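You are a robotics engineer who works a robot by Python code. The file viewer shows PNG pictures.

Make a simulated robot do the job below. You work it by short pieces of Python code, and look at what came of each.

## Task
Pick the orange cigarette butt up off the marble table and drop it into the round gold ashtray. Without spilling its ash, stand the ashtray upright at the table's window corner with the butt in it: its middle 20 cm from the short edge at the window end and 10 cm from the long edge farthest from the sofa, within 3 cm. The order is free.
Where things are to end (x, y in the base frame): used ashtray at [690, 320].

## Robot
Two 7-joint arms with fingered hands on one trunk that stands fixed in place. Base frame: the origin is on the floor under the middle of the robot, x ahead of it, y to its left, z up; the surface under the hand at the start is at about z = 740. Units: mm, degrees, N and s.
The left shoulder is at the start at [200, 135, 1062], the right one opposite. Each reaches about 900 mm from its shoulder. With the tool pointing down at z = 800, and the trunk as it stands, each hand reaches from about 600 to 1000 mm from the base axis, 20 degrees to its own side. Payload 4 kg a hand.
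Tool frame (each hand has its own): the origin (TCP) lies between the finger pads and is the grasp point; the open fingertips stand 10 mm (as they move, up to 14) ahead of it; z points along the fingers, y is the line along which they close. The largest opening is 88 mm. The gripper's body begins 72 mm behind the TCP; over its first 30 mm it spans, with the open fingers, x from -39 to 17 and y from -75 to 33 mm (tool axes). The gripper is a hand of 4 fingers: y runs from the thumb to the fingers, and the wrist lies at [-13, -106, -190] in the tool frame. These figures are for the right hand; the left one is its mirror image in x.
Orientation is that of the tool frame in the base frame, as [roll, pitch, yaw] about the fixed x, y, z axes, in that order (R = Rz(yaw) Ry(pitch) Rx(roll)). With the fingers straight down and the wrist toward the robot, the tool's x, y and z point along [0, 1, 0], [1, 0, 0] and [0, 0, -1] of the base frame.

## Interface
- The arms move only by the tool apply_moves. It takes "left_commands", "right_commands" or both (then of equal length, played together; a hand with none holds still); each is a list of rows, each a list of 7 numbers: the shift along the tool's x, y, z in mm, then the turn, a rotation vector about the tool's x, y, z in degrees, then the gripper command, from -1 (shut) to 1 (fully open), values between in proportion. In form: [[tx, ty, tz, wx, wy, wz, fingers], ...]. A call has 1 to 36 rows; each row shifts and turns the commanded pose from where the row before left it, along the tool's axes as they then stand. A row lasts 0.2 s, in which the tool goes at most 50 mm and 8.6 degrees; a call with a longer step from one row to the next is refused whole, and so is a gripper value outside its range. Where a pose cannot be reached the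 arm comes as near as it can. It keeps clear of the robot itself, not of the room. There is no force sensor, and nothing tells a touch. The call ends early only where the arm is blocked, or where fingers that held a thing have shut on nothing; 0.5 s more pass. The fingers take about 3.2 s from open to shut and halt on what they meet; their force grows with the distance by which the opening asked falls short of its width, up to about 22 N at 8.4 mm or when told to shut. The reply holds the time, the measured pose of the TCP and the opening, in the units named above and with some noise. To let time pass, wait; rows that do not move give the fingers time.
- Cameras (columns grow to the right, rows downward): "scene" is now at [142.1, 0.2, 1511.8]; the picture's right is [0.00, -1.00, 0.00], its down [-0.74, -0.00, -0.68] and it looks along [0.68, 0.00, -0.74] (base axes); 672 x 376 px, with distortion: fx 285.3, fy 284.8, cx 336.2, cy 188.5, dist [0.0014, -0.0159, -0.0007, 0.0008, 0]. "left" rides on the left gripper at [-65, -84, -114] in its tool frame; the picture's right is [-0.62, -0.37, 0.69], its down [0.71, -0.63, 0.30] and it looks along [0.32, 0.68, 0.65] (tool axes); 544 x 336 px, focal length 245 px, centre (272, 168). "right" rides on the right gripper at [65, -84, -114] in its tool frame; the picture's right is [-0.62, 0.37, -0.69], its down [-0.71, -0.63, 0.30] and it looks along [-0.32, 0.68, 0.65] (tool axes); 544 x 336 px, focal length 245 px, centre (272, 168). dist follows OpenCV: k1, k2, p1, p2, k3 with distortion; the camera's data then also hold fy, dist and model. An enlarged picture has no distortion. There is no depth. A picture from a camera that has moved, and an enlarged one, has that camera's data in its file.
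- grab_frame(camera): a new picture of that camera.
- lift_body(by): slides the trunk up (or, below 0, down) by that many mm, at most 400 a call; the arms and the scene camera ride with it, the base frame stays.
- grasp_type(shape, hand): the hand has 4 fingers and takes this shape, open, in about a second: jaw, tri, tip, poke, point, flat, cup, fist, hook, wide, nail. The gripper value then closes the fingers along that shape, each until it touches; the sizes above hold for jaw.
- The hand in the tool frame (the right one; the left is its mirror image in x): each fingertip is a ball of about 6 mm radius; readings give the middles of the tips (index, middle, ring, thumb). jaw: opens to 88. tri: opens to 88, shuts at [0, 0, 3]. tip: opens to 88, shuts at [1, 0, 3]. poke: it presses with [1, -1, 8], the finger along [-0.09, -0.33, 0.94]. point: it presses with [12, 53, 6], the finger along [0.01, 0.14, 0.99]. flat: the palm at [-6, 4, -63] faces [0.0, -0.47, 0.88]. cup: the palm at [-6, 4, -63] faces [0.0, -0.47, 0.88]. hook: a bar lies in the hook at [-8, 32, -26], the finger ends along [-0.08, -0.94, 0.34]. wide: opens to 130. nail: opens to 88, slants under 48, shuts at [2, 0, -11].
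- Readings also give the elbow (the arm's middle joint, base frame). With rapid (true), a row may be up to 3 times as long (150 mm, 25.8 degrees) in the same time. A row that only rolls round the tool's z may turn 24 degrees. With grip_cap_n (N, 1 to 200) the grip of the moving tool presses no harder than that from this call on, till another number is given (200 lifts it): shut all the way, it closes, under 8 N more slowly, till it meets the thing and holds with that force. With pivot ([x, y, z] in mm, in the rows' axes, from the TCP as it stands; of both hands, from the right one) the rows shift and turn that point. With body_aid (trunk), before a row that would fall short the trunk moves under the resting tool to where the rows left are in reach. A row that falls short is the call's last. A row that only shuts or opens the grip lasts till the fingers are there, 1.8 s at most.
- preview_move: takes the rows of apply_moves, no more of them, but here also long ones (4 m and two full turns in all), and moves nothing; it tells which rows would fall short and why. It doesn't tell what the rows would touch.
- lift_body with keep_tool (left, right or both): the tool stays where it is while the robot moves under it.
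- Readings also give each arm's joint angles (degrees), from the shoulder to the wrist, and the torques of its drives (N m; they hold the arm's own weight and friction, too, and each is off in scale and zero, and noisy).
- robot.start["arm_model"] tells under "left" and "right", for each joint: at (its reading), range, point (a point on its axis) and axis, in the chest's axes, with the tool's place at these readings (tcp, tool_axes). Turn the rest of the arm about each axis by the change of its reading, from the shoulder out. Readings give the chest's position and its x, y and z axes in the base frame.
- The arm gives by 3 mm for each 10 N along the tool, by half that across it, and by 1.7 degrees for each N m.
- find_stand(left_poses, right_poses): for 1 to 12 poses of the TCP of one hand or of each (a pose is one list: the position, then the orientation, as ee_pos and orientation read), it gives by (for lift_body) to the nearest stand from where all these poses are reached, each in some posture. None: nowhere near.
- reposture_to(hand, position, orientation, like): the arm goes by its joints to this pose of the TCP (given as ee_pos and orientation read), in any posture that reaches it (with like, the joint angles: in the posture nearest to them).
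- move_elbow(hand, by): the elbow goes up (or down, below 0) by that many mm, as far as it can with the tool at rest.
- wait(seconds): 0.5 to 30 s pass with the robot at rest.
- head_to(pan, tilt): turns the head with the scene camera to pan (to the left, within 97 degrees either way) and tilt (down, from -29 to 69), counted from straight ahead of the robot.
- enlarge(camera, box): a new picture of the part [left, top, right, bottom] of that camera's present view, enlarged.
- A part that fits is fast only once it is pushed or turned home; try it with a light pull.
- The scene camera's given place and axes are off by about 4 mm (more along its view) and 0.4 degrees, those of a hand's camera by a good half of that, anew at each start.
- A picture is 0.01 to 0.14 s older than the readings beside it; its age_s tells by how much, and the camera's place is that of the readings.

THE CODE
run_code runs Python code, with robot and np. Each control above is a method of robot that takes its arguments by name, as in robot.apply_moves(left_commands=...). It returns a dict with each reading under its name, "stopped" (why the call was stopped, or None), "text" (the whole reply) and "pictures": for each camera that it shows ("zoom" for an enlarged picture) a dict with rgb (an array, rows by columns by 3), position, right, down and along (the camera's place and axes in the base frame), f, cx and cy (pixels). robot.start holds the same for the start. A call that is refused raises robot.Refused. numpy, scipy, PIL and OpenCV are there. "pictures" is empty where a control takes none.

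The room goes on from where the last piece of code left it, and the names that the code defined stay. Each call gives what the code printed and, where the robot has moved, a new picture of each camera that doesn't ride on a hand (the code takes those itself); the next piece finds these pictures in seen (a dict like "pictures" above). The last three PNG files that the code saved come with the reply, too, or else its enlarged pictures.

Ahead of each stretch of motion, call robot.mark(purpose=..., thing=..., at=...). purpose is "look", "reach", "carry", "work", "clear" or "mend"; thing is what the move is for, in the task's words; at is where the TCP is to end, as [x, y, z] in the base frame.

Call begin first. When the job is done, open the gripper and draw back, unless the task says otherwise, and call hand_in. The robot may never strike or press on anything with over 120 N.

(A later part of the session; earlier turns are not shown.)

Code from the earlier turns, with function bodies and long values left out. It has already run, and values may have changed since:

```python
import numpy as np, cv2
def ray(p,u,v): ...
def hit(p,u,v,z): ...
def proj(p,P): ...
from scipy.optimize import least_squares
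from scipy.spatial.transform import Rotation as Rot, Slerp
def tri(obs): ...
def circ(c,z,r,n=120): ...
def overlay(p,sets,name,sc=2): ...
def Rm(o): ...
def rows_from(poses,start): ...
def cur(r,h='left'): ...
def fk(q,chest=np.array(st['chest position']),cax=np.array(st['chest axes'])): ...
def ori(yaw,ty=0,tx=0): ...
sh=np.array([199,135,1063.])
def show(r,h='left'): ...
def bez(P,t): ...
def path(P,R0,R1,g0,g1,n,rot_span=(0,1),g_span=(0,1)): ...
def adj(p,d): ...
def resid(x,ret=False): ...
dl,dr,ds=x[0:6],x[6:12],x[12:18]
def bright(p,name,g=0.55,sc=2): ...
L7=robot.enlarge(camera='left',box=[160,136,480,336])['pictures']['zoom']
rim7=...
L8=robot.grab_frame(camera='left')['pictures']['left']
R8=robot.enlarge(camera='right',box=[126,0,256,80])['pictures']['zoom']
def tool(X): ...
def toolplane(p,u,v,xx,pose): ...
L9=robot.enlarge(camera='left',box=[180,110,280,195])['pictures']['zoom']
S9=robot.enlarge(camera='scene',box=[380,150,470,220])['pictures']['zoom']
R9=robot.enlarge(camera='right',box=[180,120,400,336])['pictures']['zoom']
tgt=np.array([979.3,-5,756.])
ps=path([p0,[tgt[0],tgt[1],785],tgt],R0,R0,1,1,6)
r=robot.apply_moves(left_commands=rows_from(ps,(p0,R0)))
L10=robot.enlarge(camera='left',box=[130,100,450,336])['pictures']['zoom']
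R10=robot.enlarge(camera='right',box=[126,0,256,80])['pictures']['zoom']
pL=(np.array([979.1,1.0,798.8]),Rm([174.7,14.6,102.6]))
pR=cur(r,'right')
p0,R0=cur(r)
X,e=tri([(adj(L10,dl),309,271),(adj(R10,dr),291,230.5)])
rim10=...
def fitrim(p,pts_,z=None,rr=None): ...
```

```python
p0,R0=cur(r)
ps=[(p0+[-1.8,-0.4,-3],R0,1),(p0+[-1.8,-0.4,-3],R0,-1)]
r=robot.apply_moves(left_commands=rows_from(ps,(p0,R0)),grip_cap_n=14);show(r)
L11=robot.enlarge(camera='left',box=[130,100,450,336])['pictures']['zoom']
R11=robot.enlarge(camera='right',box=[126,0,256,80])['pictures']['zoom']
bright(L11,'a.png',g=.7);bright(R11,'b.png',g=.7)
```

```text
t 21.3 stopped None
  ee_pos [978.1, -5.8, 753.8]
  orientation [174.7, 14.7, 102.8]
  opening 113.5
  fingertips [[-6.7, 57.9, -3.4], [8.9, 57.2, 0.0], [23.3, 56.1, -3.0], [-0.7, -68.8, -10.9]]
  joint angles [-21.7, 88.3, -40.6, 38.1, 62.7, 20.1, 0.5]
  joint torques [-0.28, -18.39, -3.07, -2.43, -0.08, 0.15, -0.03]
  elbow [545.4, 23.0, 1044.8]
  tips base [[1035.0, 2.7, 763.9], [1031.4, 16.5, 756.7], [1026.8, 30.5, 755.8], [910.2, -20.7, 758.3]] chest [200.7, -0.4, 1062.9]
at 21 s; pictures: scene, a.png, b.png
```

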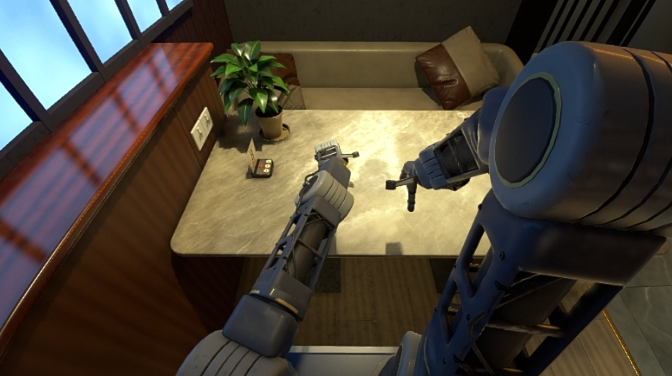

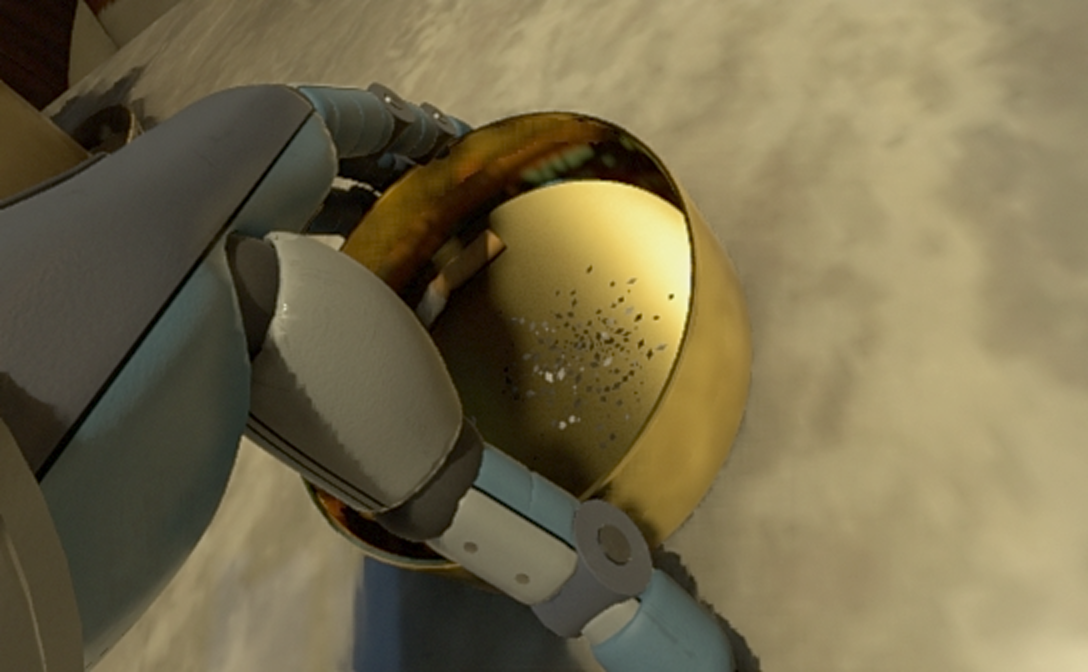

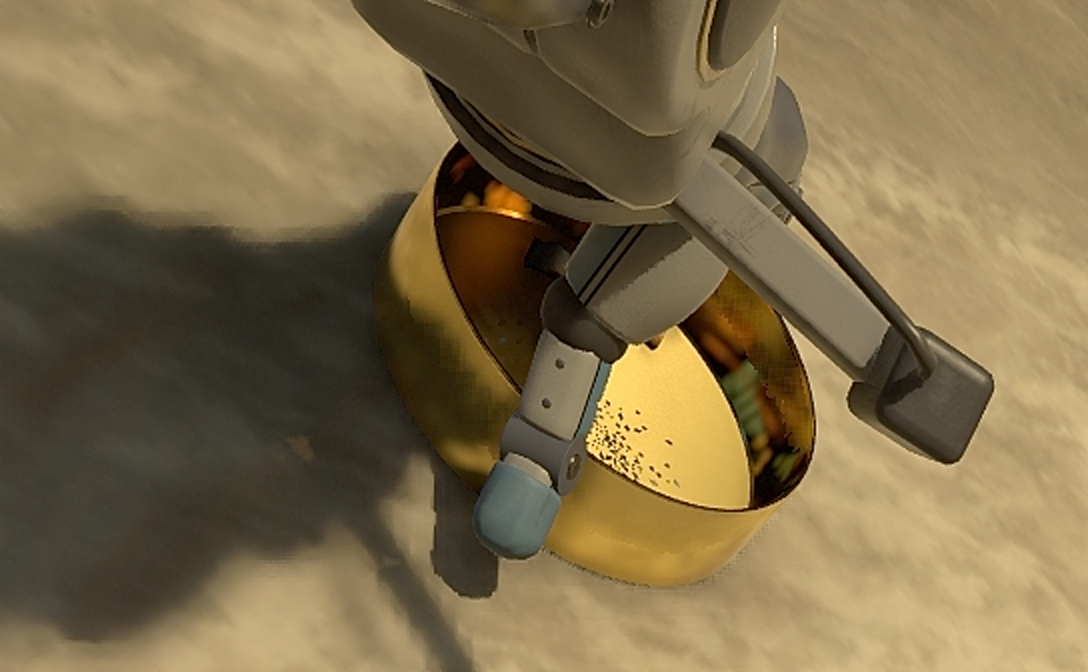

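```python
robot.mark(purpose='carry',thing='round gold ashtray',at=[690,311,754])
pg,Rg=cur(r)
ps=[(pg+[0,0,h],Rg,-1) for h in (2,5,9,13)]
r=robot.apply_moves(left_commands=rows_from(ps,(pg,Rg)));show(r)
L12=robot.enlarge(camera='left',box=[130,100,450,336])['pictures']['zoom']
R12=robot.enlarge(camera='right',box=[126,0,256,80])['pictures']['zoom']
bright(L12,'a.png',g=.7);bright(R12,'b.png',g=.7)
```

```text
t 22.6 stopped None
  ee_pos [976.3, -6.9, 766.2]
  orientation [174.8, 14.6, 102.7]
  opening 101.7
  fingertips [[-4.9, 49.7, 2.3], [8.4, 50.7, 2.7], [22.9, 56.2, -3.1], [0.5, -59.8, -4.1]]
  joint angles [-22.2, 86.2, -39.8, 40.4, 62.6, 20.3, -0.8]
  joint torques [-0.01, -20.63, -3.14, -3.56, 0.23, -0.48, 0.0]
  elbow [545.0, 19.9, 1057.9]
  tips base [[1025.7, -0.1, 769.6], [1023.9, 12.7, 765.9], [1025.3, 29.0, 768.3], [917.8, -19.9, 764.8]] chest [200.7, -0.4, 1062.9]
at 23 s; pictures: scene, a.png, b.png
```

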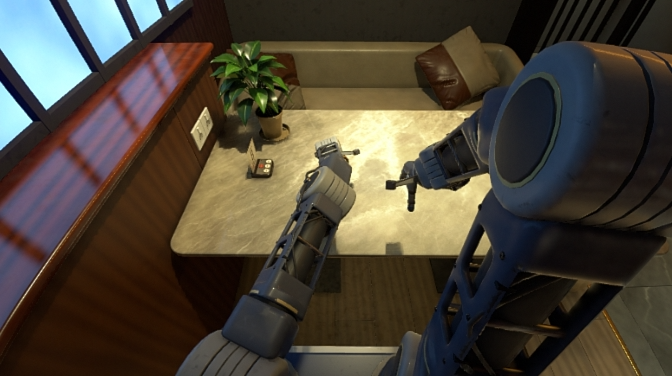

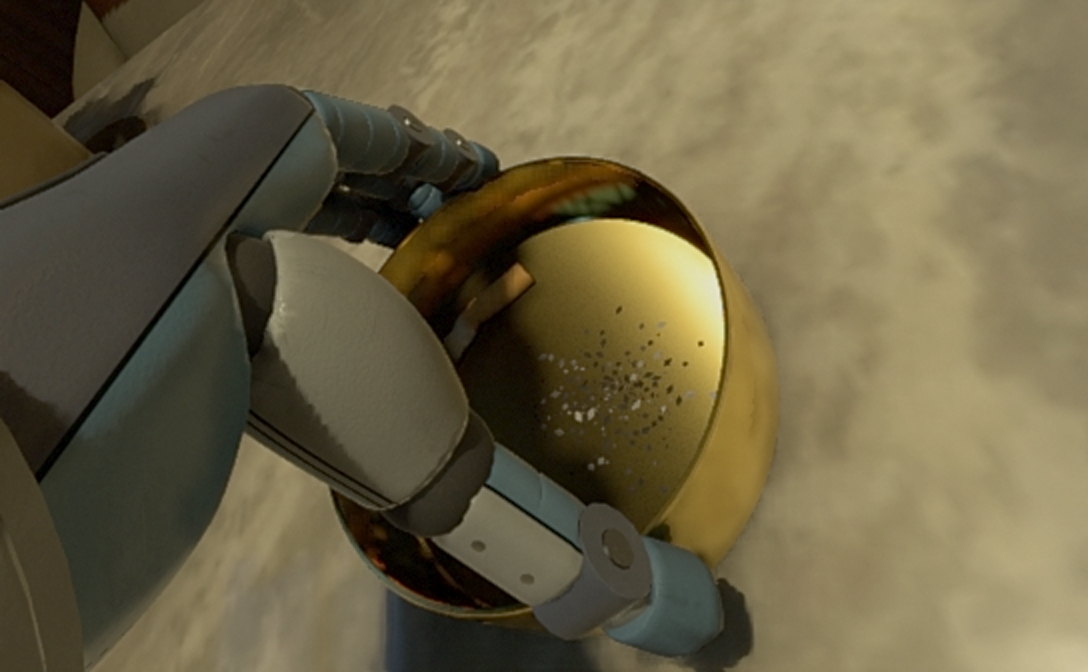

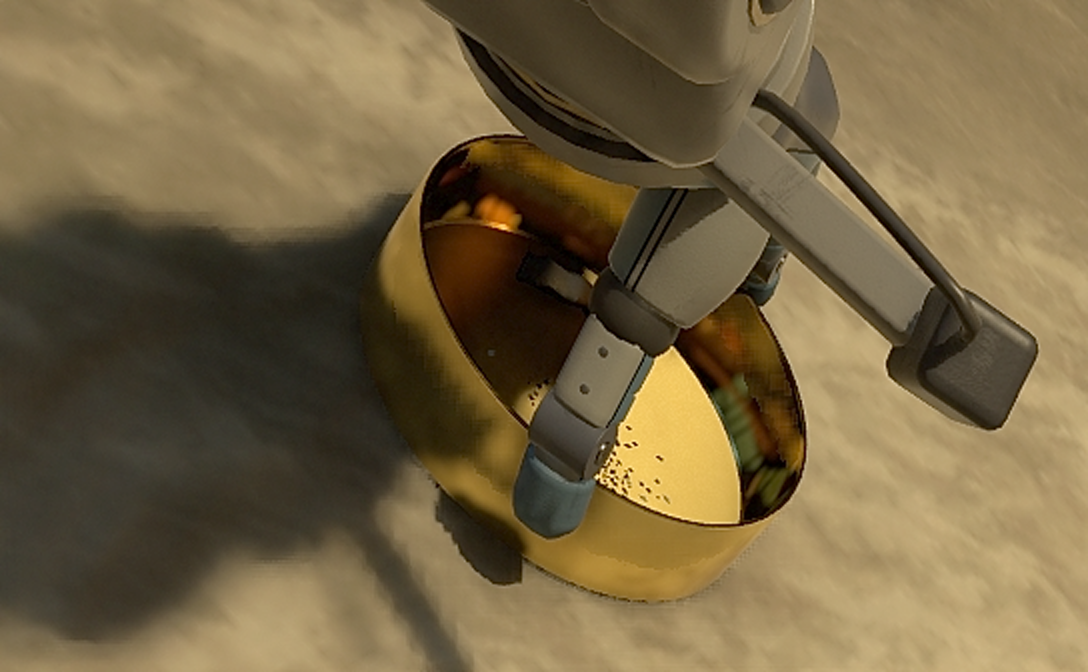

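```python
p0,R0=cur(r)
rim12=np.array([(570,157),(640,172),(690,212),(720,275),(727,340),(715,415),(680,485),(640,537),(500,171),(430,213),(385,264),(345,530),(400,592),(480,614)])/2
print(fitrim(adj(L12,dl),rim12,z=770),fitrim(adj(L12,dl),rim12,rr=50))
def fit3(sets,c0):
    def res(x):
        n=np.array([x[3],x[4],1.]);n/=np.linalg.norm(n);out=[]
        for p,pts_ in sets:
            for u,v in pts_:
                o,d=ray(p,u,v);h=o+d*((x[:3]-o)@n)/(d@n);out.append(np.linalg.norm(h-x[:3])-50)
        return out
    s=least_squares(res,[*c0,0,0]);return s.x[:3],np.degrees(s.x[3:]),round(np.std(s.fun),2)
print(fit3([(adj(L12,dl),rim12)],[975,2,770]))
for nm,P,pose,a,b,c in (('11',L11,(pg,Rg),(393,102),(440,118),(613,544)),('12',L12,(p0,R0),(412,125),(461,143),(617,548))):
    for xx in (-12,-13.5): print(nm,xx,'PIP',toolplane(adj(P,dl),a[0]/2,a[1]/2,xx,pose),'DIP',toolplane(adj(P,dl),b[0]/2,b[1]/2,xx,pose))
X,e=tri([(adj(L12,dl),308.5,274),(adj(R12,dr),301,227)]);print('ip',X,e,tool(X))
Q=ori(104,14,1)
print(np.linalg.norm(np.array([973,-5,761])+Q.apply([13,-106,-190])-sh),np.linalg.norm(p0+R0.apply([13,-106,-190])-sh))
print(robot.preview_move(left_commands=rows_from(path([p0,[973,-5,761]],R0,Q,0,0,4),(p0,R0)))['text'])
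```

```text
(array([973.73,   2.94,  50.27]), np.float64(0.21)) (array([973.29,   2.6 , 770.63]), np.float64(0.21))
(array([973.16,   2.59, 770.79]), array([-0.01,  0.4 ]), np.float64(0.18))
11 -12 PIP [-12.    49.1  -33.82] DIP [-12.    53.63 -17.22]
11 -13.5 PIP [-13.5   45.26 -36.22] DIP [-13.5   49.66 -20.09]
12 -12 PIP [-12.    43.1  -30.16] DIP [-12.    46.39 -13.09]
12 -13.5 PIP [-13.5   39.45 -32.67] DIP [-13.5   42.64 -16.1 ]
ip [923.15 -21.14 784.41] [np.float64(1.4), np.float64(1.4)] [ -6.73 -53.2  -21.98]
674.2911226855363 666.60124702066
every row is in reach
left fingertips at the last pose, as now bent (base frame): [[1024.0, 2.0, 761.0], [1021.0, 15.0, 757.0], [1021.0, 31.0, 759.0], [919.0, -19.0, 762.0]]
at 23 s; pictures: scene
```

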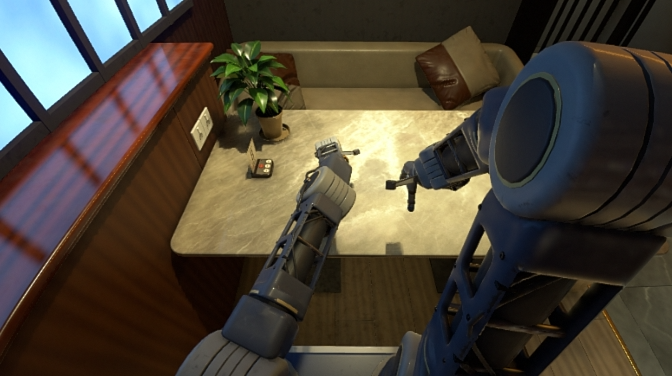

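```python
tgt=np.array([971.2,-3.5,761.3]);Q=ori(103.5,14,2)
robot.mark(purpose='mend',thing='round gold ashtray',at=tgt.tolist())
p0,R0=cur(r);go=0.86
ps=[(p0,R0,go)]+path([p0,tgt],R0,Q,go,go,3)
r=robot.apply_moves(left_commands=rows_from(ps,(p0,R0)));show(r)
r=robot.apply_moves(left_commands=[[0,0,0,0,0,0,-1]],grip_cap_n=14);show(r)
L13=robot.enlarge(camera='left',box=[130,100,450,336])['pictures']['zoom']
R13=robot.enlarge(camera='right',box=[126,0,256,80])['pictures']['zoom']
bright(L13,'a.png',g=.7);bright(R13,'b.png',g=.7)
```

```text
t 25.1 stopped None
  ee_pos [972.5, -3.0, 762.7]
  orientation [177.7, 14.0, 102.9]
  opening 121.6
  fingertips [[-5.1, 67.0, -8.4], [10.0, 67.1, -8.1], [24.3, 65.8, -11.1], [-0.4, -67.1, -8.6]]
  joint angles [-21.3, 87.3, -41.7, 37.6, 60.9, 24.9, 2.3]
  joint torques [0.26, -20.42, -3.71, -4.26, 0.09, -0.46, 0.03]
  elbow [548.3, 30.5, 1050.4]
  tips base [[1037.9, 9.7, 774.7], [1034.8, 23.9, 770.7], [1030.1, 37.8, 770.1], [906.6, -17.0, 768.5]] chest [200.8, -0.4, 1062.9]
t 27.0 stopped None
  ee_pos [972.6, -2.9, 763.1]
  orientation [177.7, 14.0, 102.9]
  opening 97.4
  fingertips [[-5.4, 53.6, 0.1], [8.4, 52.2, 1.8], [24.3, 49.1, -1.0], [-1.2, -55.5, -2.4]]
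  joint angles [-21.3, 87.3, -41.7, 37.6, 60.9, 24.8, 2.2]
  joint torques [-0.21, -20.12, -2.8, -3.38, 0.19, -0.36, -0.05]
  elbow [548.3, 30.5, 1050.4]
  tips base [[1025.9, 4.4, 766.4], [1021.7, 16.8, 761.4], [1015.0, 31.7, 760.1], [918.7, -16.4, 763.6]] chest [200.7, -0.4, 1062.9]
at 27 s; pictures: scene, a.png, b.png
```

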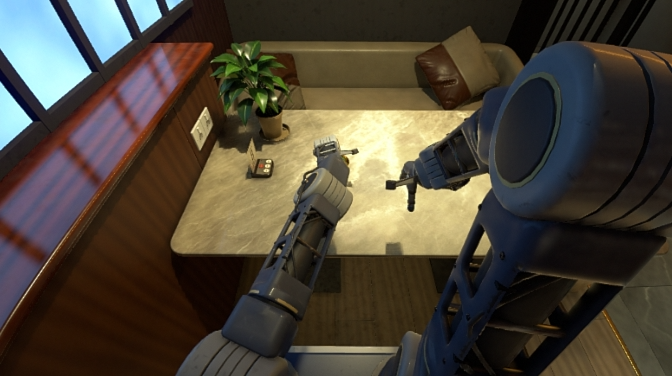

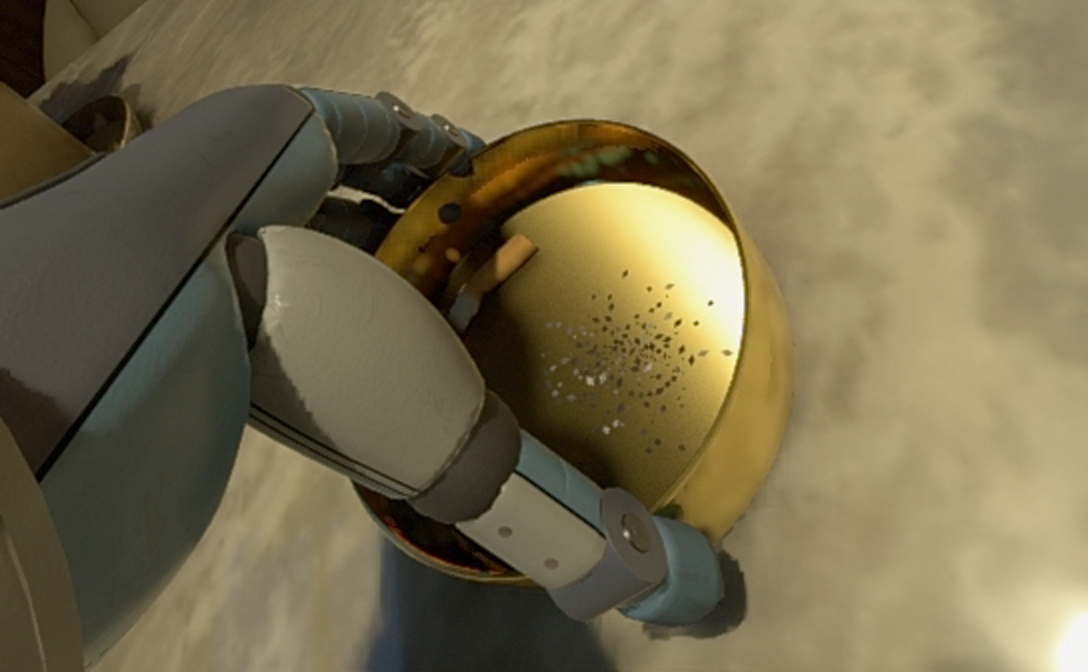

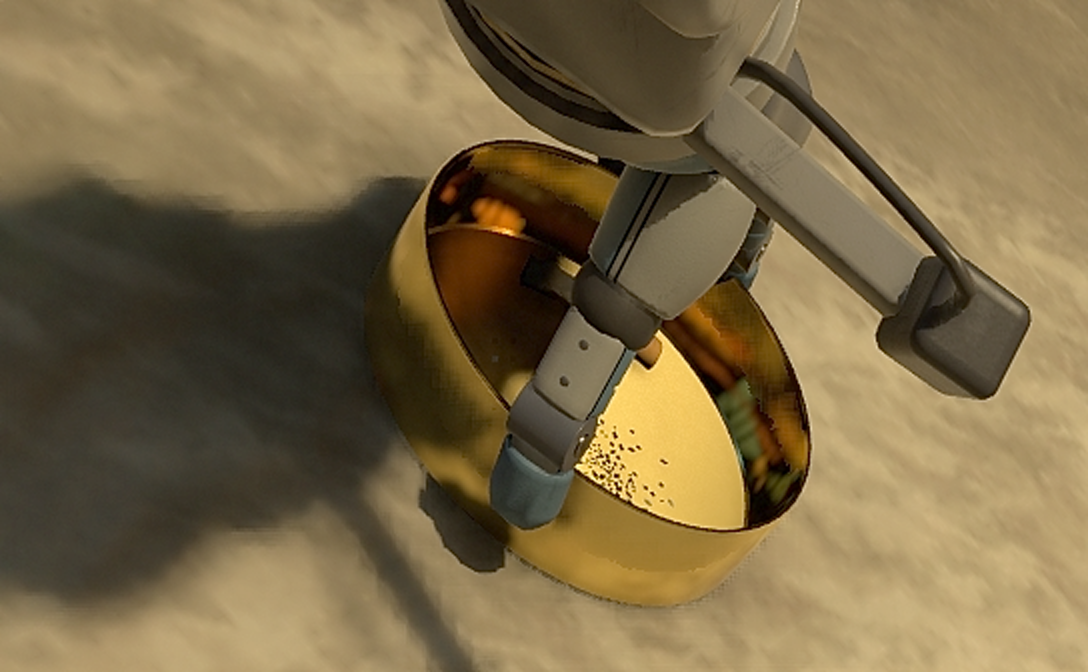

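```python
robot.mark(purpose='carry',thing='round gold ashtray',at=[690,316,763])
pg,Rg=cur(r)
ps=[(pg+[0,0,h],Rg,-1) for h in (2,5,8)]
r=robot.apply_moves(left_commands=rows_from(ps,(pg,Rg)));show(r)
L14=robot.enlarge(camera='left',box=[130,100,450,336])['pictures']['zoom']
R14=robot.enlarge(camera='right',box=[126,0,256,80])['pictures']['zoom']
bright(L14,'a.png',g=.7);bright(R14,'b.png',g=.7)
```

```text
t 28.1 stopped None
  ee_pos [972.1, -3.8, 769.1]
  orientation [177.7, 14.0, 102.9]
  opening 96.2
  fingertips [[-5.6, 53.7, -0.4], [9.2, 51.7, 3.1], [23.3, 48.7, -0.6], [-0.8, -57.1, -1.4]]
  joint angles [-21.7, 86.0, -41.1, 39.3, 60.9, 24.8, 1.2]
  joint torques [-0.15, -21.82, -4.17, -4.53, 0.13, -0.54, 0.12]
  elbow [547.0, 19.4, 1060.0]
  tips base [[1025.5, 3.5, 772.9], [1020.6, 16.2, 765.9], [1014.3, 29.7, 765.9], [916.7, -17.5, 768.4]] chest [200.8, -0.4, 1062.9]
at 28 s; pictures: scene, a.png, b.png
```

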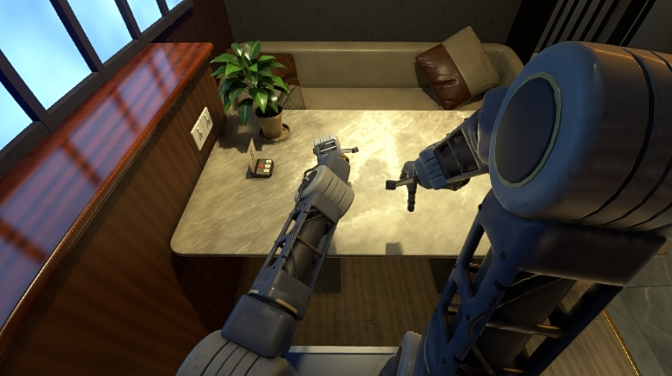

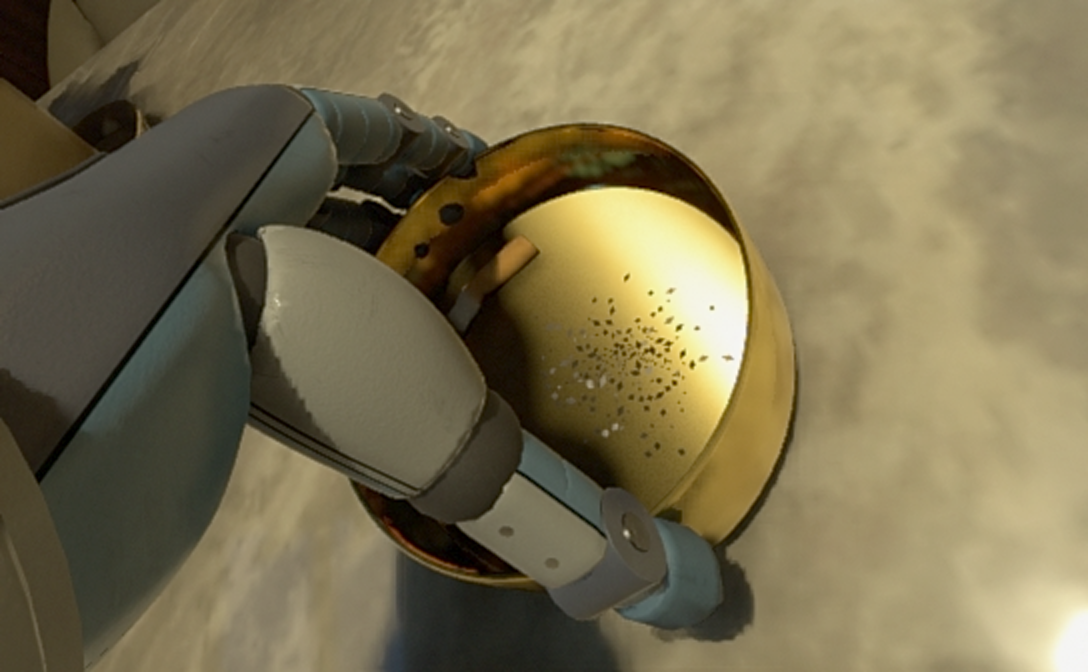

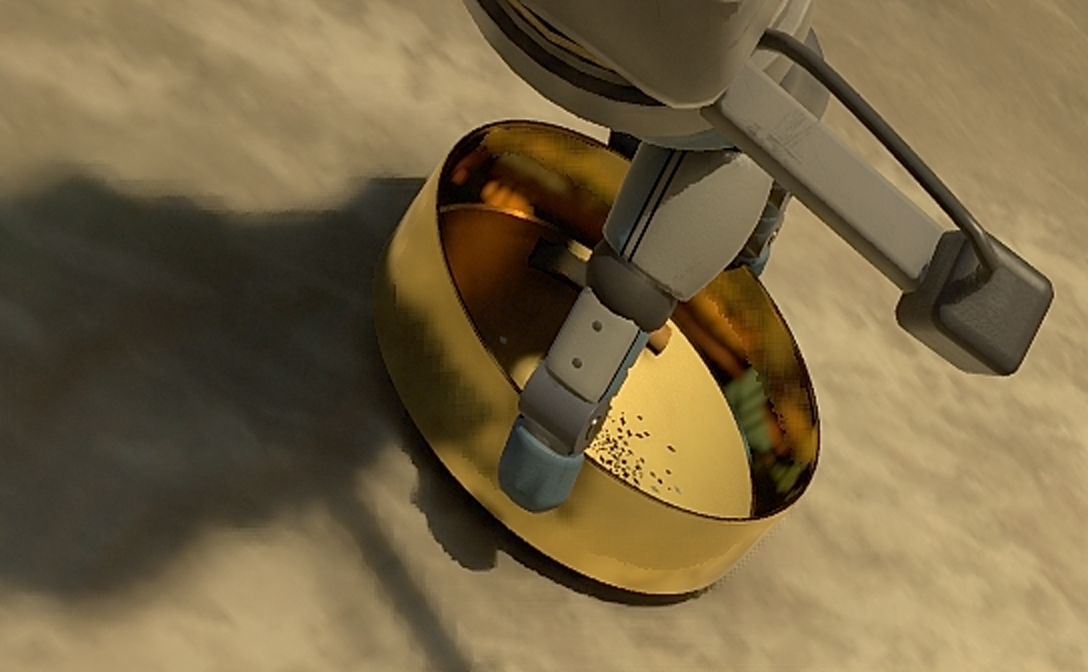

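```python
p0,R0=cur(r)
Rz=Rot.from_euler('z',15,degrees=True);Q2=Rz*R0
off=Rz.apply([-1.1,4.4,0]);end=np.array([690,320,772.])-off
d=end-p0
ps=path([p0,p0+0.08*d+[0,0,26],end-0.08*d+[0,0,24],end],R0,Q2,-1,-1,22)
rows=rows_from(ps,(p0,R0));print(end,max(np.linalg.norm(x[:3]) for x in rows))
pv=robot.preview_move(left_commands=rows);print(pv['text'])
if 'every row' in pv['text']:
    r=robot.apply_moves(left_commands=rows);show(r)
    L15=robot.enlarge(camera='left',box=[130,100,450,336])['pictures']['zoom']
    S15=robot.enlarge(camera='scene',box=[160,175,310,265])['pictures']['zoom']
    bright(L15,'a.png',g=.7);bright(S15,'b.png',g=.7,sc=1)
```

```text
[692.2  316.03 772.  ] 28.308153729214595
every row is in reach
left fingertips at the last pose, as now bent (base frame): [[742.0, 337.0, 776.0], [735.0, 349.0, 769.0], [725.0, 360.0, 769.0], [643.0, 290.0, 773.0]]
t 32.8 stopped None
  ee_pos [693.0, 316.3, 772.9]
  orientation [178.2, 13.9, 117.8]
  opening 96.6
  fingertips [[-4.5, 52.7, -0.1], [9.3, 50.6, 3.6], [22.3, 48.4, -0.6], [-0.8, -57.1, -1.4]]
  joint angles [55.6, 59.6, 36.0, 116.7, 17.9, -29.1, -31.5]
  joint torques [-0.36, -15.49, 4.83, -1.74, -0.21, -0.4, 0.07]
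  elbow [402.2, 393.8, 1218.5]
  tips base [[741.4, 337.4, 775.7], [733.9, 347.5, 768.7], [725.4, 358.5, 769.6], [642.9, 288.9, 772.7]] chest [200.5, 0.1, 1062.4]
at 33 s; pictures: scene, a.png, b.png
```

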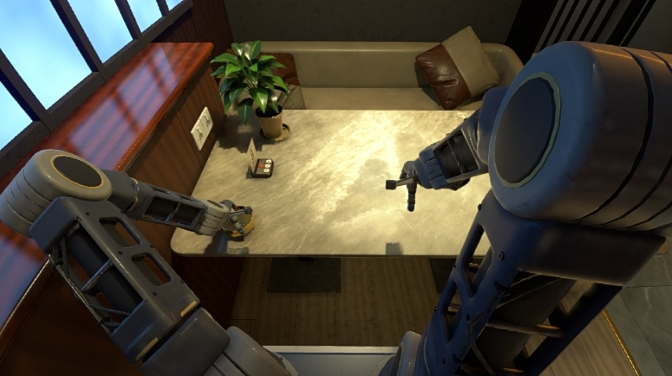

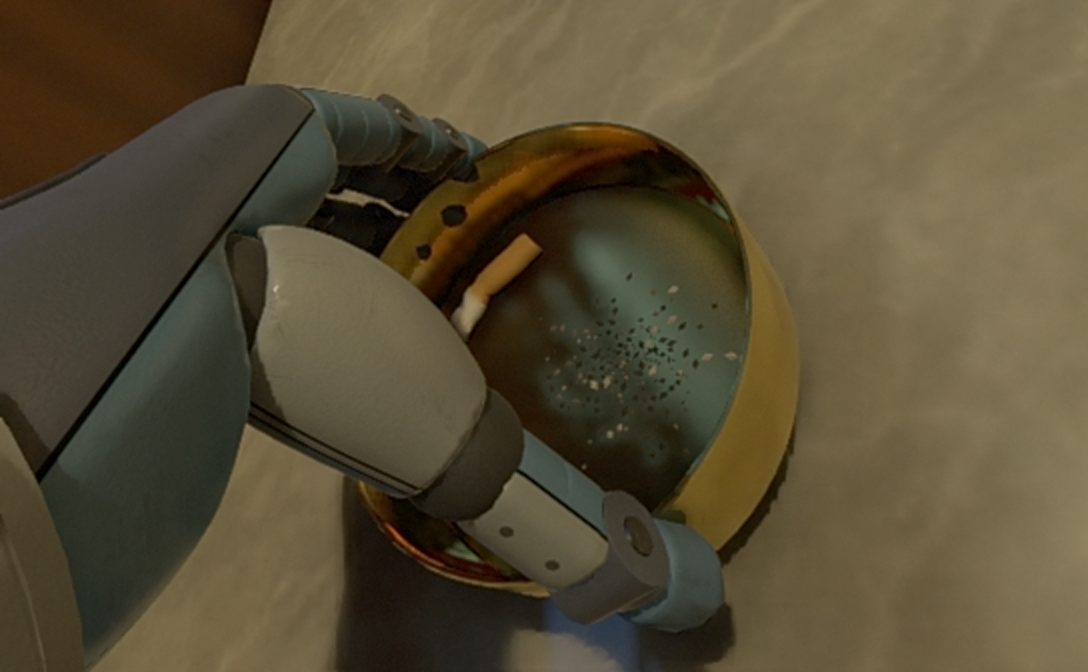

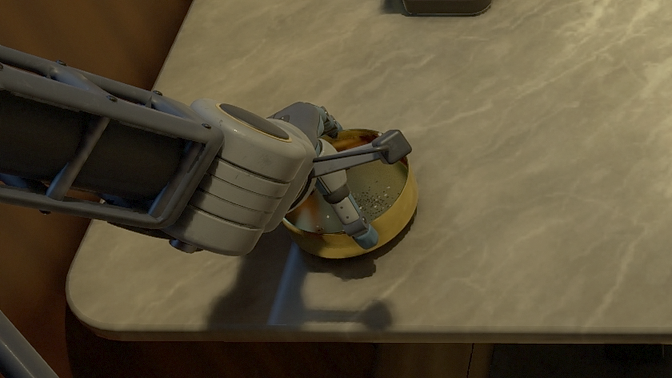

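```python
rim15=np.array([(585,122),(650,137),(705,176),(740,235),(749,310),(740,380),(712,445),(675,492),(510,139),(435,186),(390,240),(375,520),(430,567),(500,585)])/2
print(fit3([(adj(L15,dl),rim15)],[690,320,778]),fitrim(adj(L15,dl),rim15,rr=50))
S=adj(S15,ds)
print([hit(S,u,v,740) for u,v in [(190,5),(155,85),(85,235),(150,330),(450,332),(650,333)]])
```

```text
(array([690.97, 319.76, 781.88]), array([-0.04,  1.22]), np.float64(0.22)) (array([691.33, 319.93, 781.25]), np.float64(0.37))
[array([922.82, 525.44, 740.  ]), array([824.52, 523.68, 740.  ]), array([669.22, 524.29, 740.  ]), array([586.38, 444.94, 740.  ]), array([584.87, 226.  , 740.  ]), array([584.14,  80.35, 740.  ])]
at 33 s; pictures: none, as the robot has not moved
```

```python
p0,R0=cur(r)
ps=[(p0+[0,0,-h],R0,-1) for h in (3,6.5,9,10.5)]
r=robot.apply_moves(left_commands=rows_from(ps,(p0,R0)));show(r)
L16=robot.enlarge(camera='left',box=[130,100,450,336])['pictures']['zoom']
S16=robot.enlarge(camera='scene',box=[200,197,280,245])['pictures']['zoom']
bright(L16,'a.png',g=.7);bright(S16,'b.png',g=.7,sc=1)
```

```text
t 33.8 stopped None
  ee_pos [691.5, 317.4, 763.9]
  orientation [178.1, 13.8, 117.8]
  opening 94.0
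  fingertips [[-4.5, 52.7, -0.1], [9.3, 50.6, 3.6], [22.3, 48.4, -0.6], [-0.2, -58.6, -1.7]]
  joint angles [55.6, 61.1, 35.8, 116.2, 16.8, -30.0, -31.4]
  joint torques [0.78, -14.34, 4.07, -1.36, -0.17, -0.39, 0.06]
  elbow [405.4, 394.6, 1209.6]
  tips base [[739.9, 338.5, 766.8], [732.3, 348.6, 759.8], [723.9, 359.6, 760.7], [639.8, 289.8, 763.7]] chest [200.4, 0.1, 1062.5]
at 34 s; pictures: scene, a.png, b.png
```

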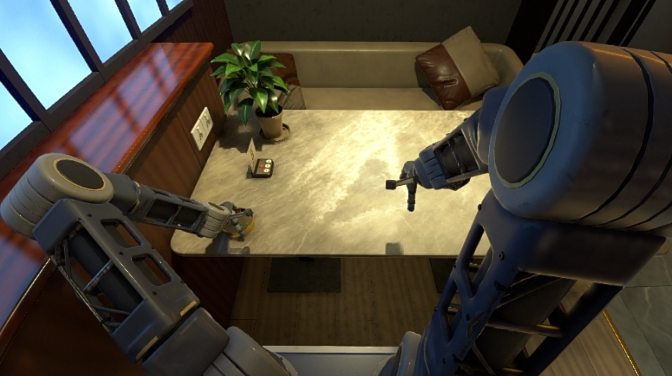

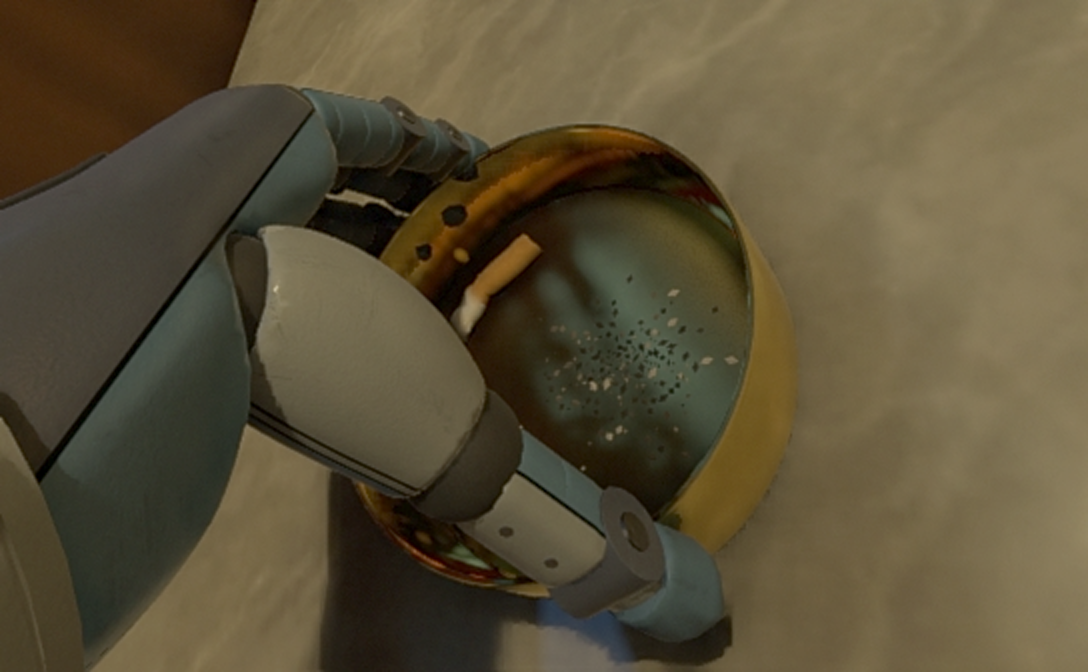

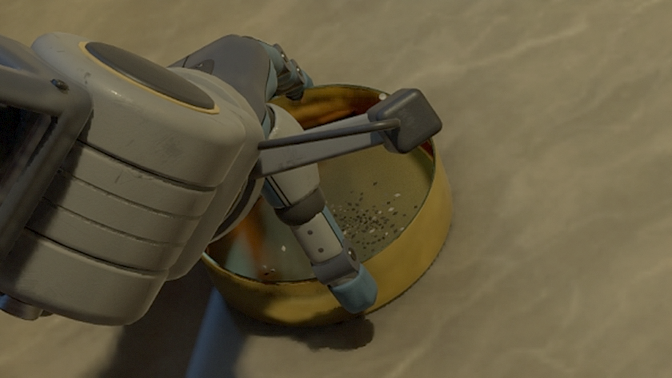

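```python
p0,R0=cur(r)
robot.mark(purpose='clear',thing='round gold ashtray',at=[680,305,910])
p1=p0+[0,0,-1.2]
ps=[(p1,R0,-1),(p1,R0,0.92)]+path([p1,p1+[0,0,80],[680,305,910]],R0,R0,0.92,1,9)
r=robot.apply_moves(left_commands=rows_from(ps,(p0,R0)));show(r)
L17=robot.grab_frame(camera='left')['pictures']['left']
S17=robot.enlarge(camera='scene',box=[200,197,280,245])['pictures']['zoom']
S18=robot.enlarge(camera='scene',box=[160,110,400,265])['pictures']['zoom']
bright(L17,'a.png',g=.7);bright(S17,'b.png',g=.7,sc=1);bright(S18,'c.png',g=.8,sc=2)
```

```text
t 37.3 stopped None
  ee_pos [682.2, 305.1, 906.7]
  orientation [178.1, 14.0, 117.8]
  opening 129.9
  fingertips [[-4.9, 71.0, -11.8], [9.3, 69.7, -11.4], [22.7, 71.2, -14.1], [0.1, -70.6, -12.8]]
  joint angles [54.9, 35.9, 36.4, 122.4, 29.8, -14.6, -30.3]
  joint torques [-0.21, -12.37, 2.35, -3.45, -0.01, -0.23, -0.05]
  elbow [351.8, 314.1, 1336.9]
  tips base [[745.2, 336.8, 921.6], [737.7, 348.3, 917.7], [732.6, 361.1, 917.2], [618.2, 274.3, 916.8]] chest [200.4, 0.0, 1062.9]
at 37 s; pictures: scene, a.png, b.png, c.png
```

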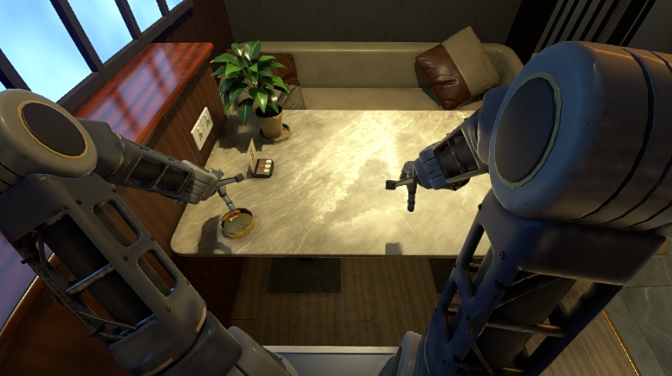

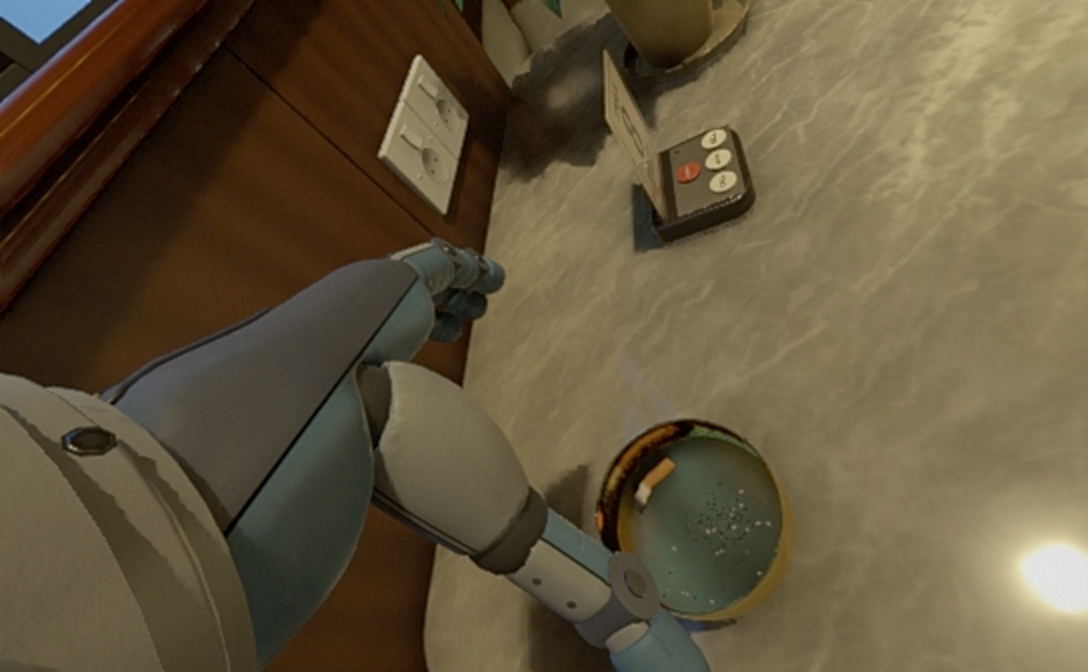

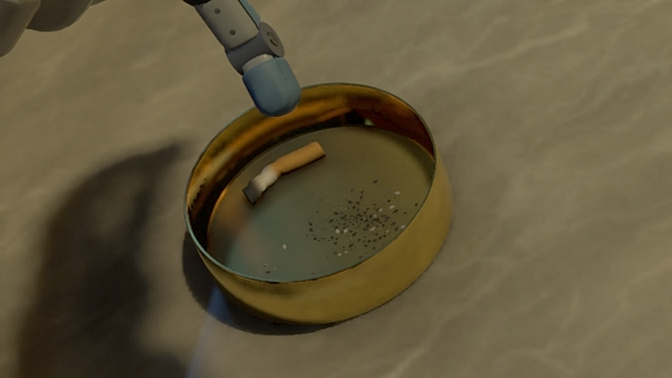

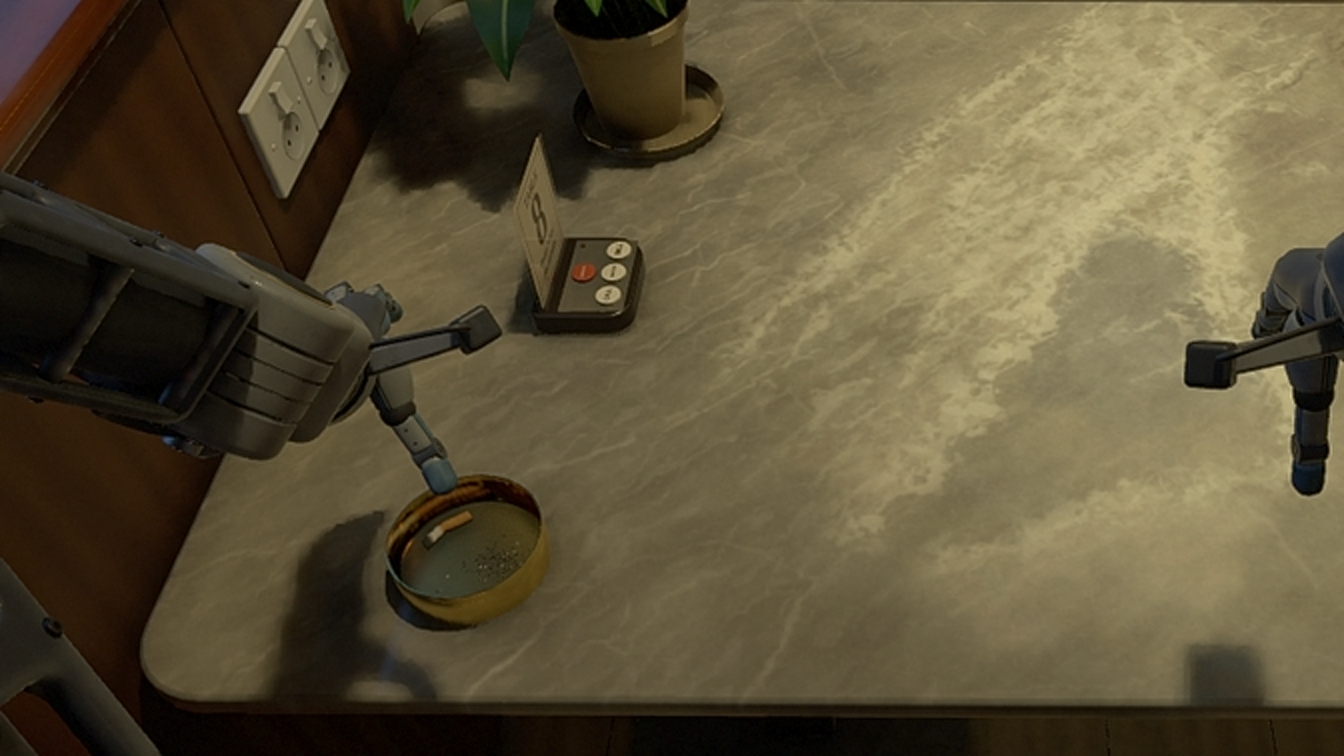

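```python
print(fitrim(adj(S17,ds),[(340,83),(400,99),(436,150),(420,208),(360,262),(280,283),(215,263),(186,210),(205,152),(240,118)],z=771))
```

```text
(array([692.4 , 320.17,  50.05]), np.float64(0.44))
at 37 s; pictures: none, as the robot has not moved
```

Request:
hand_in()

```text
Handed in.
```

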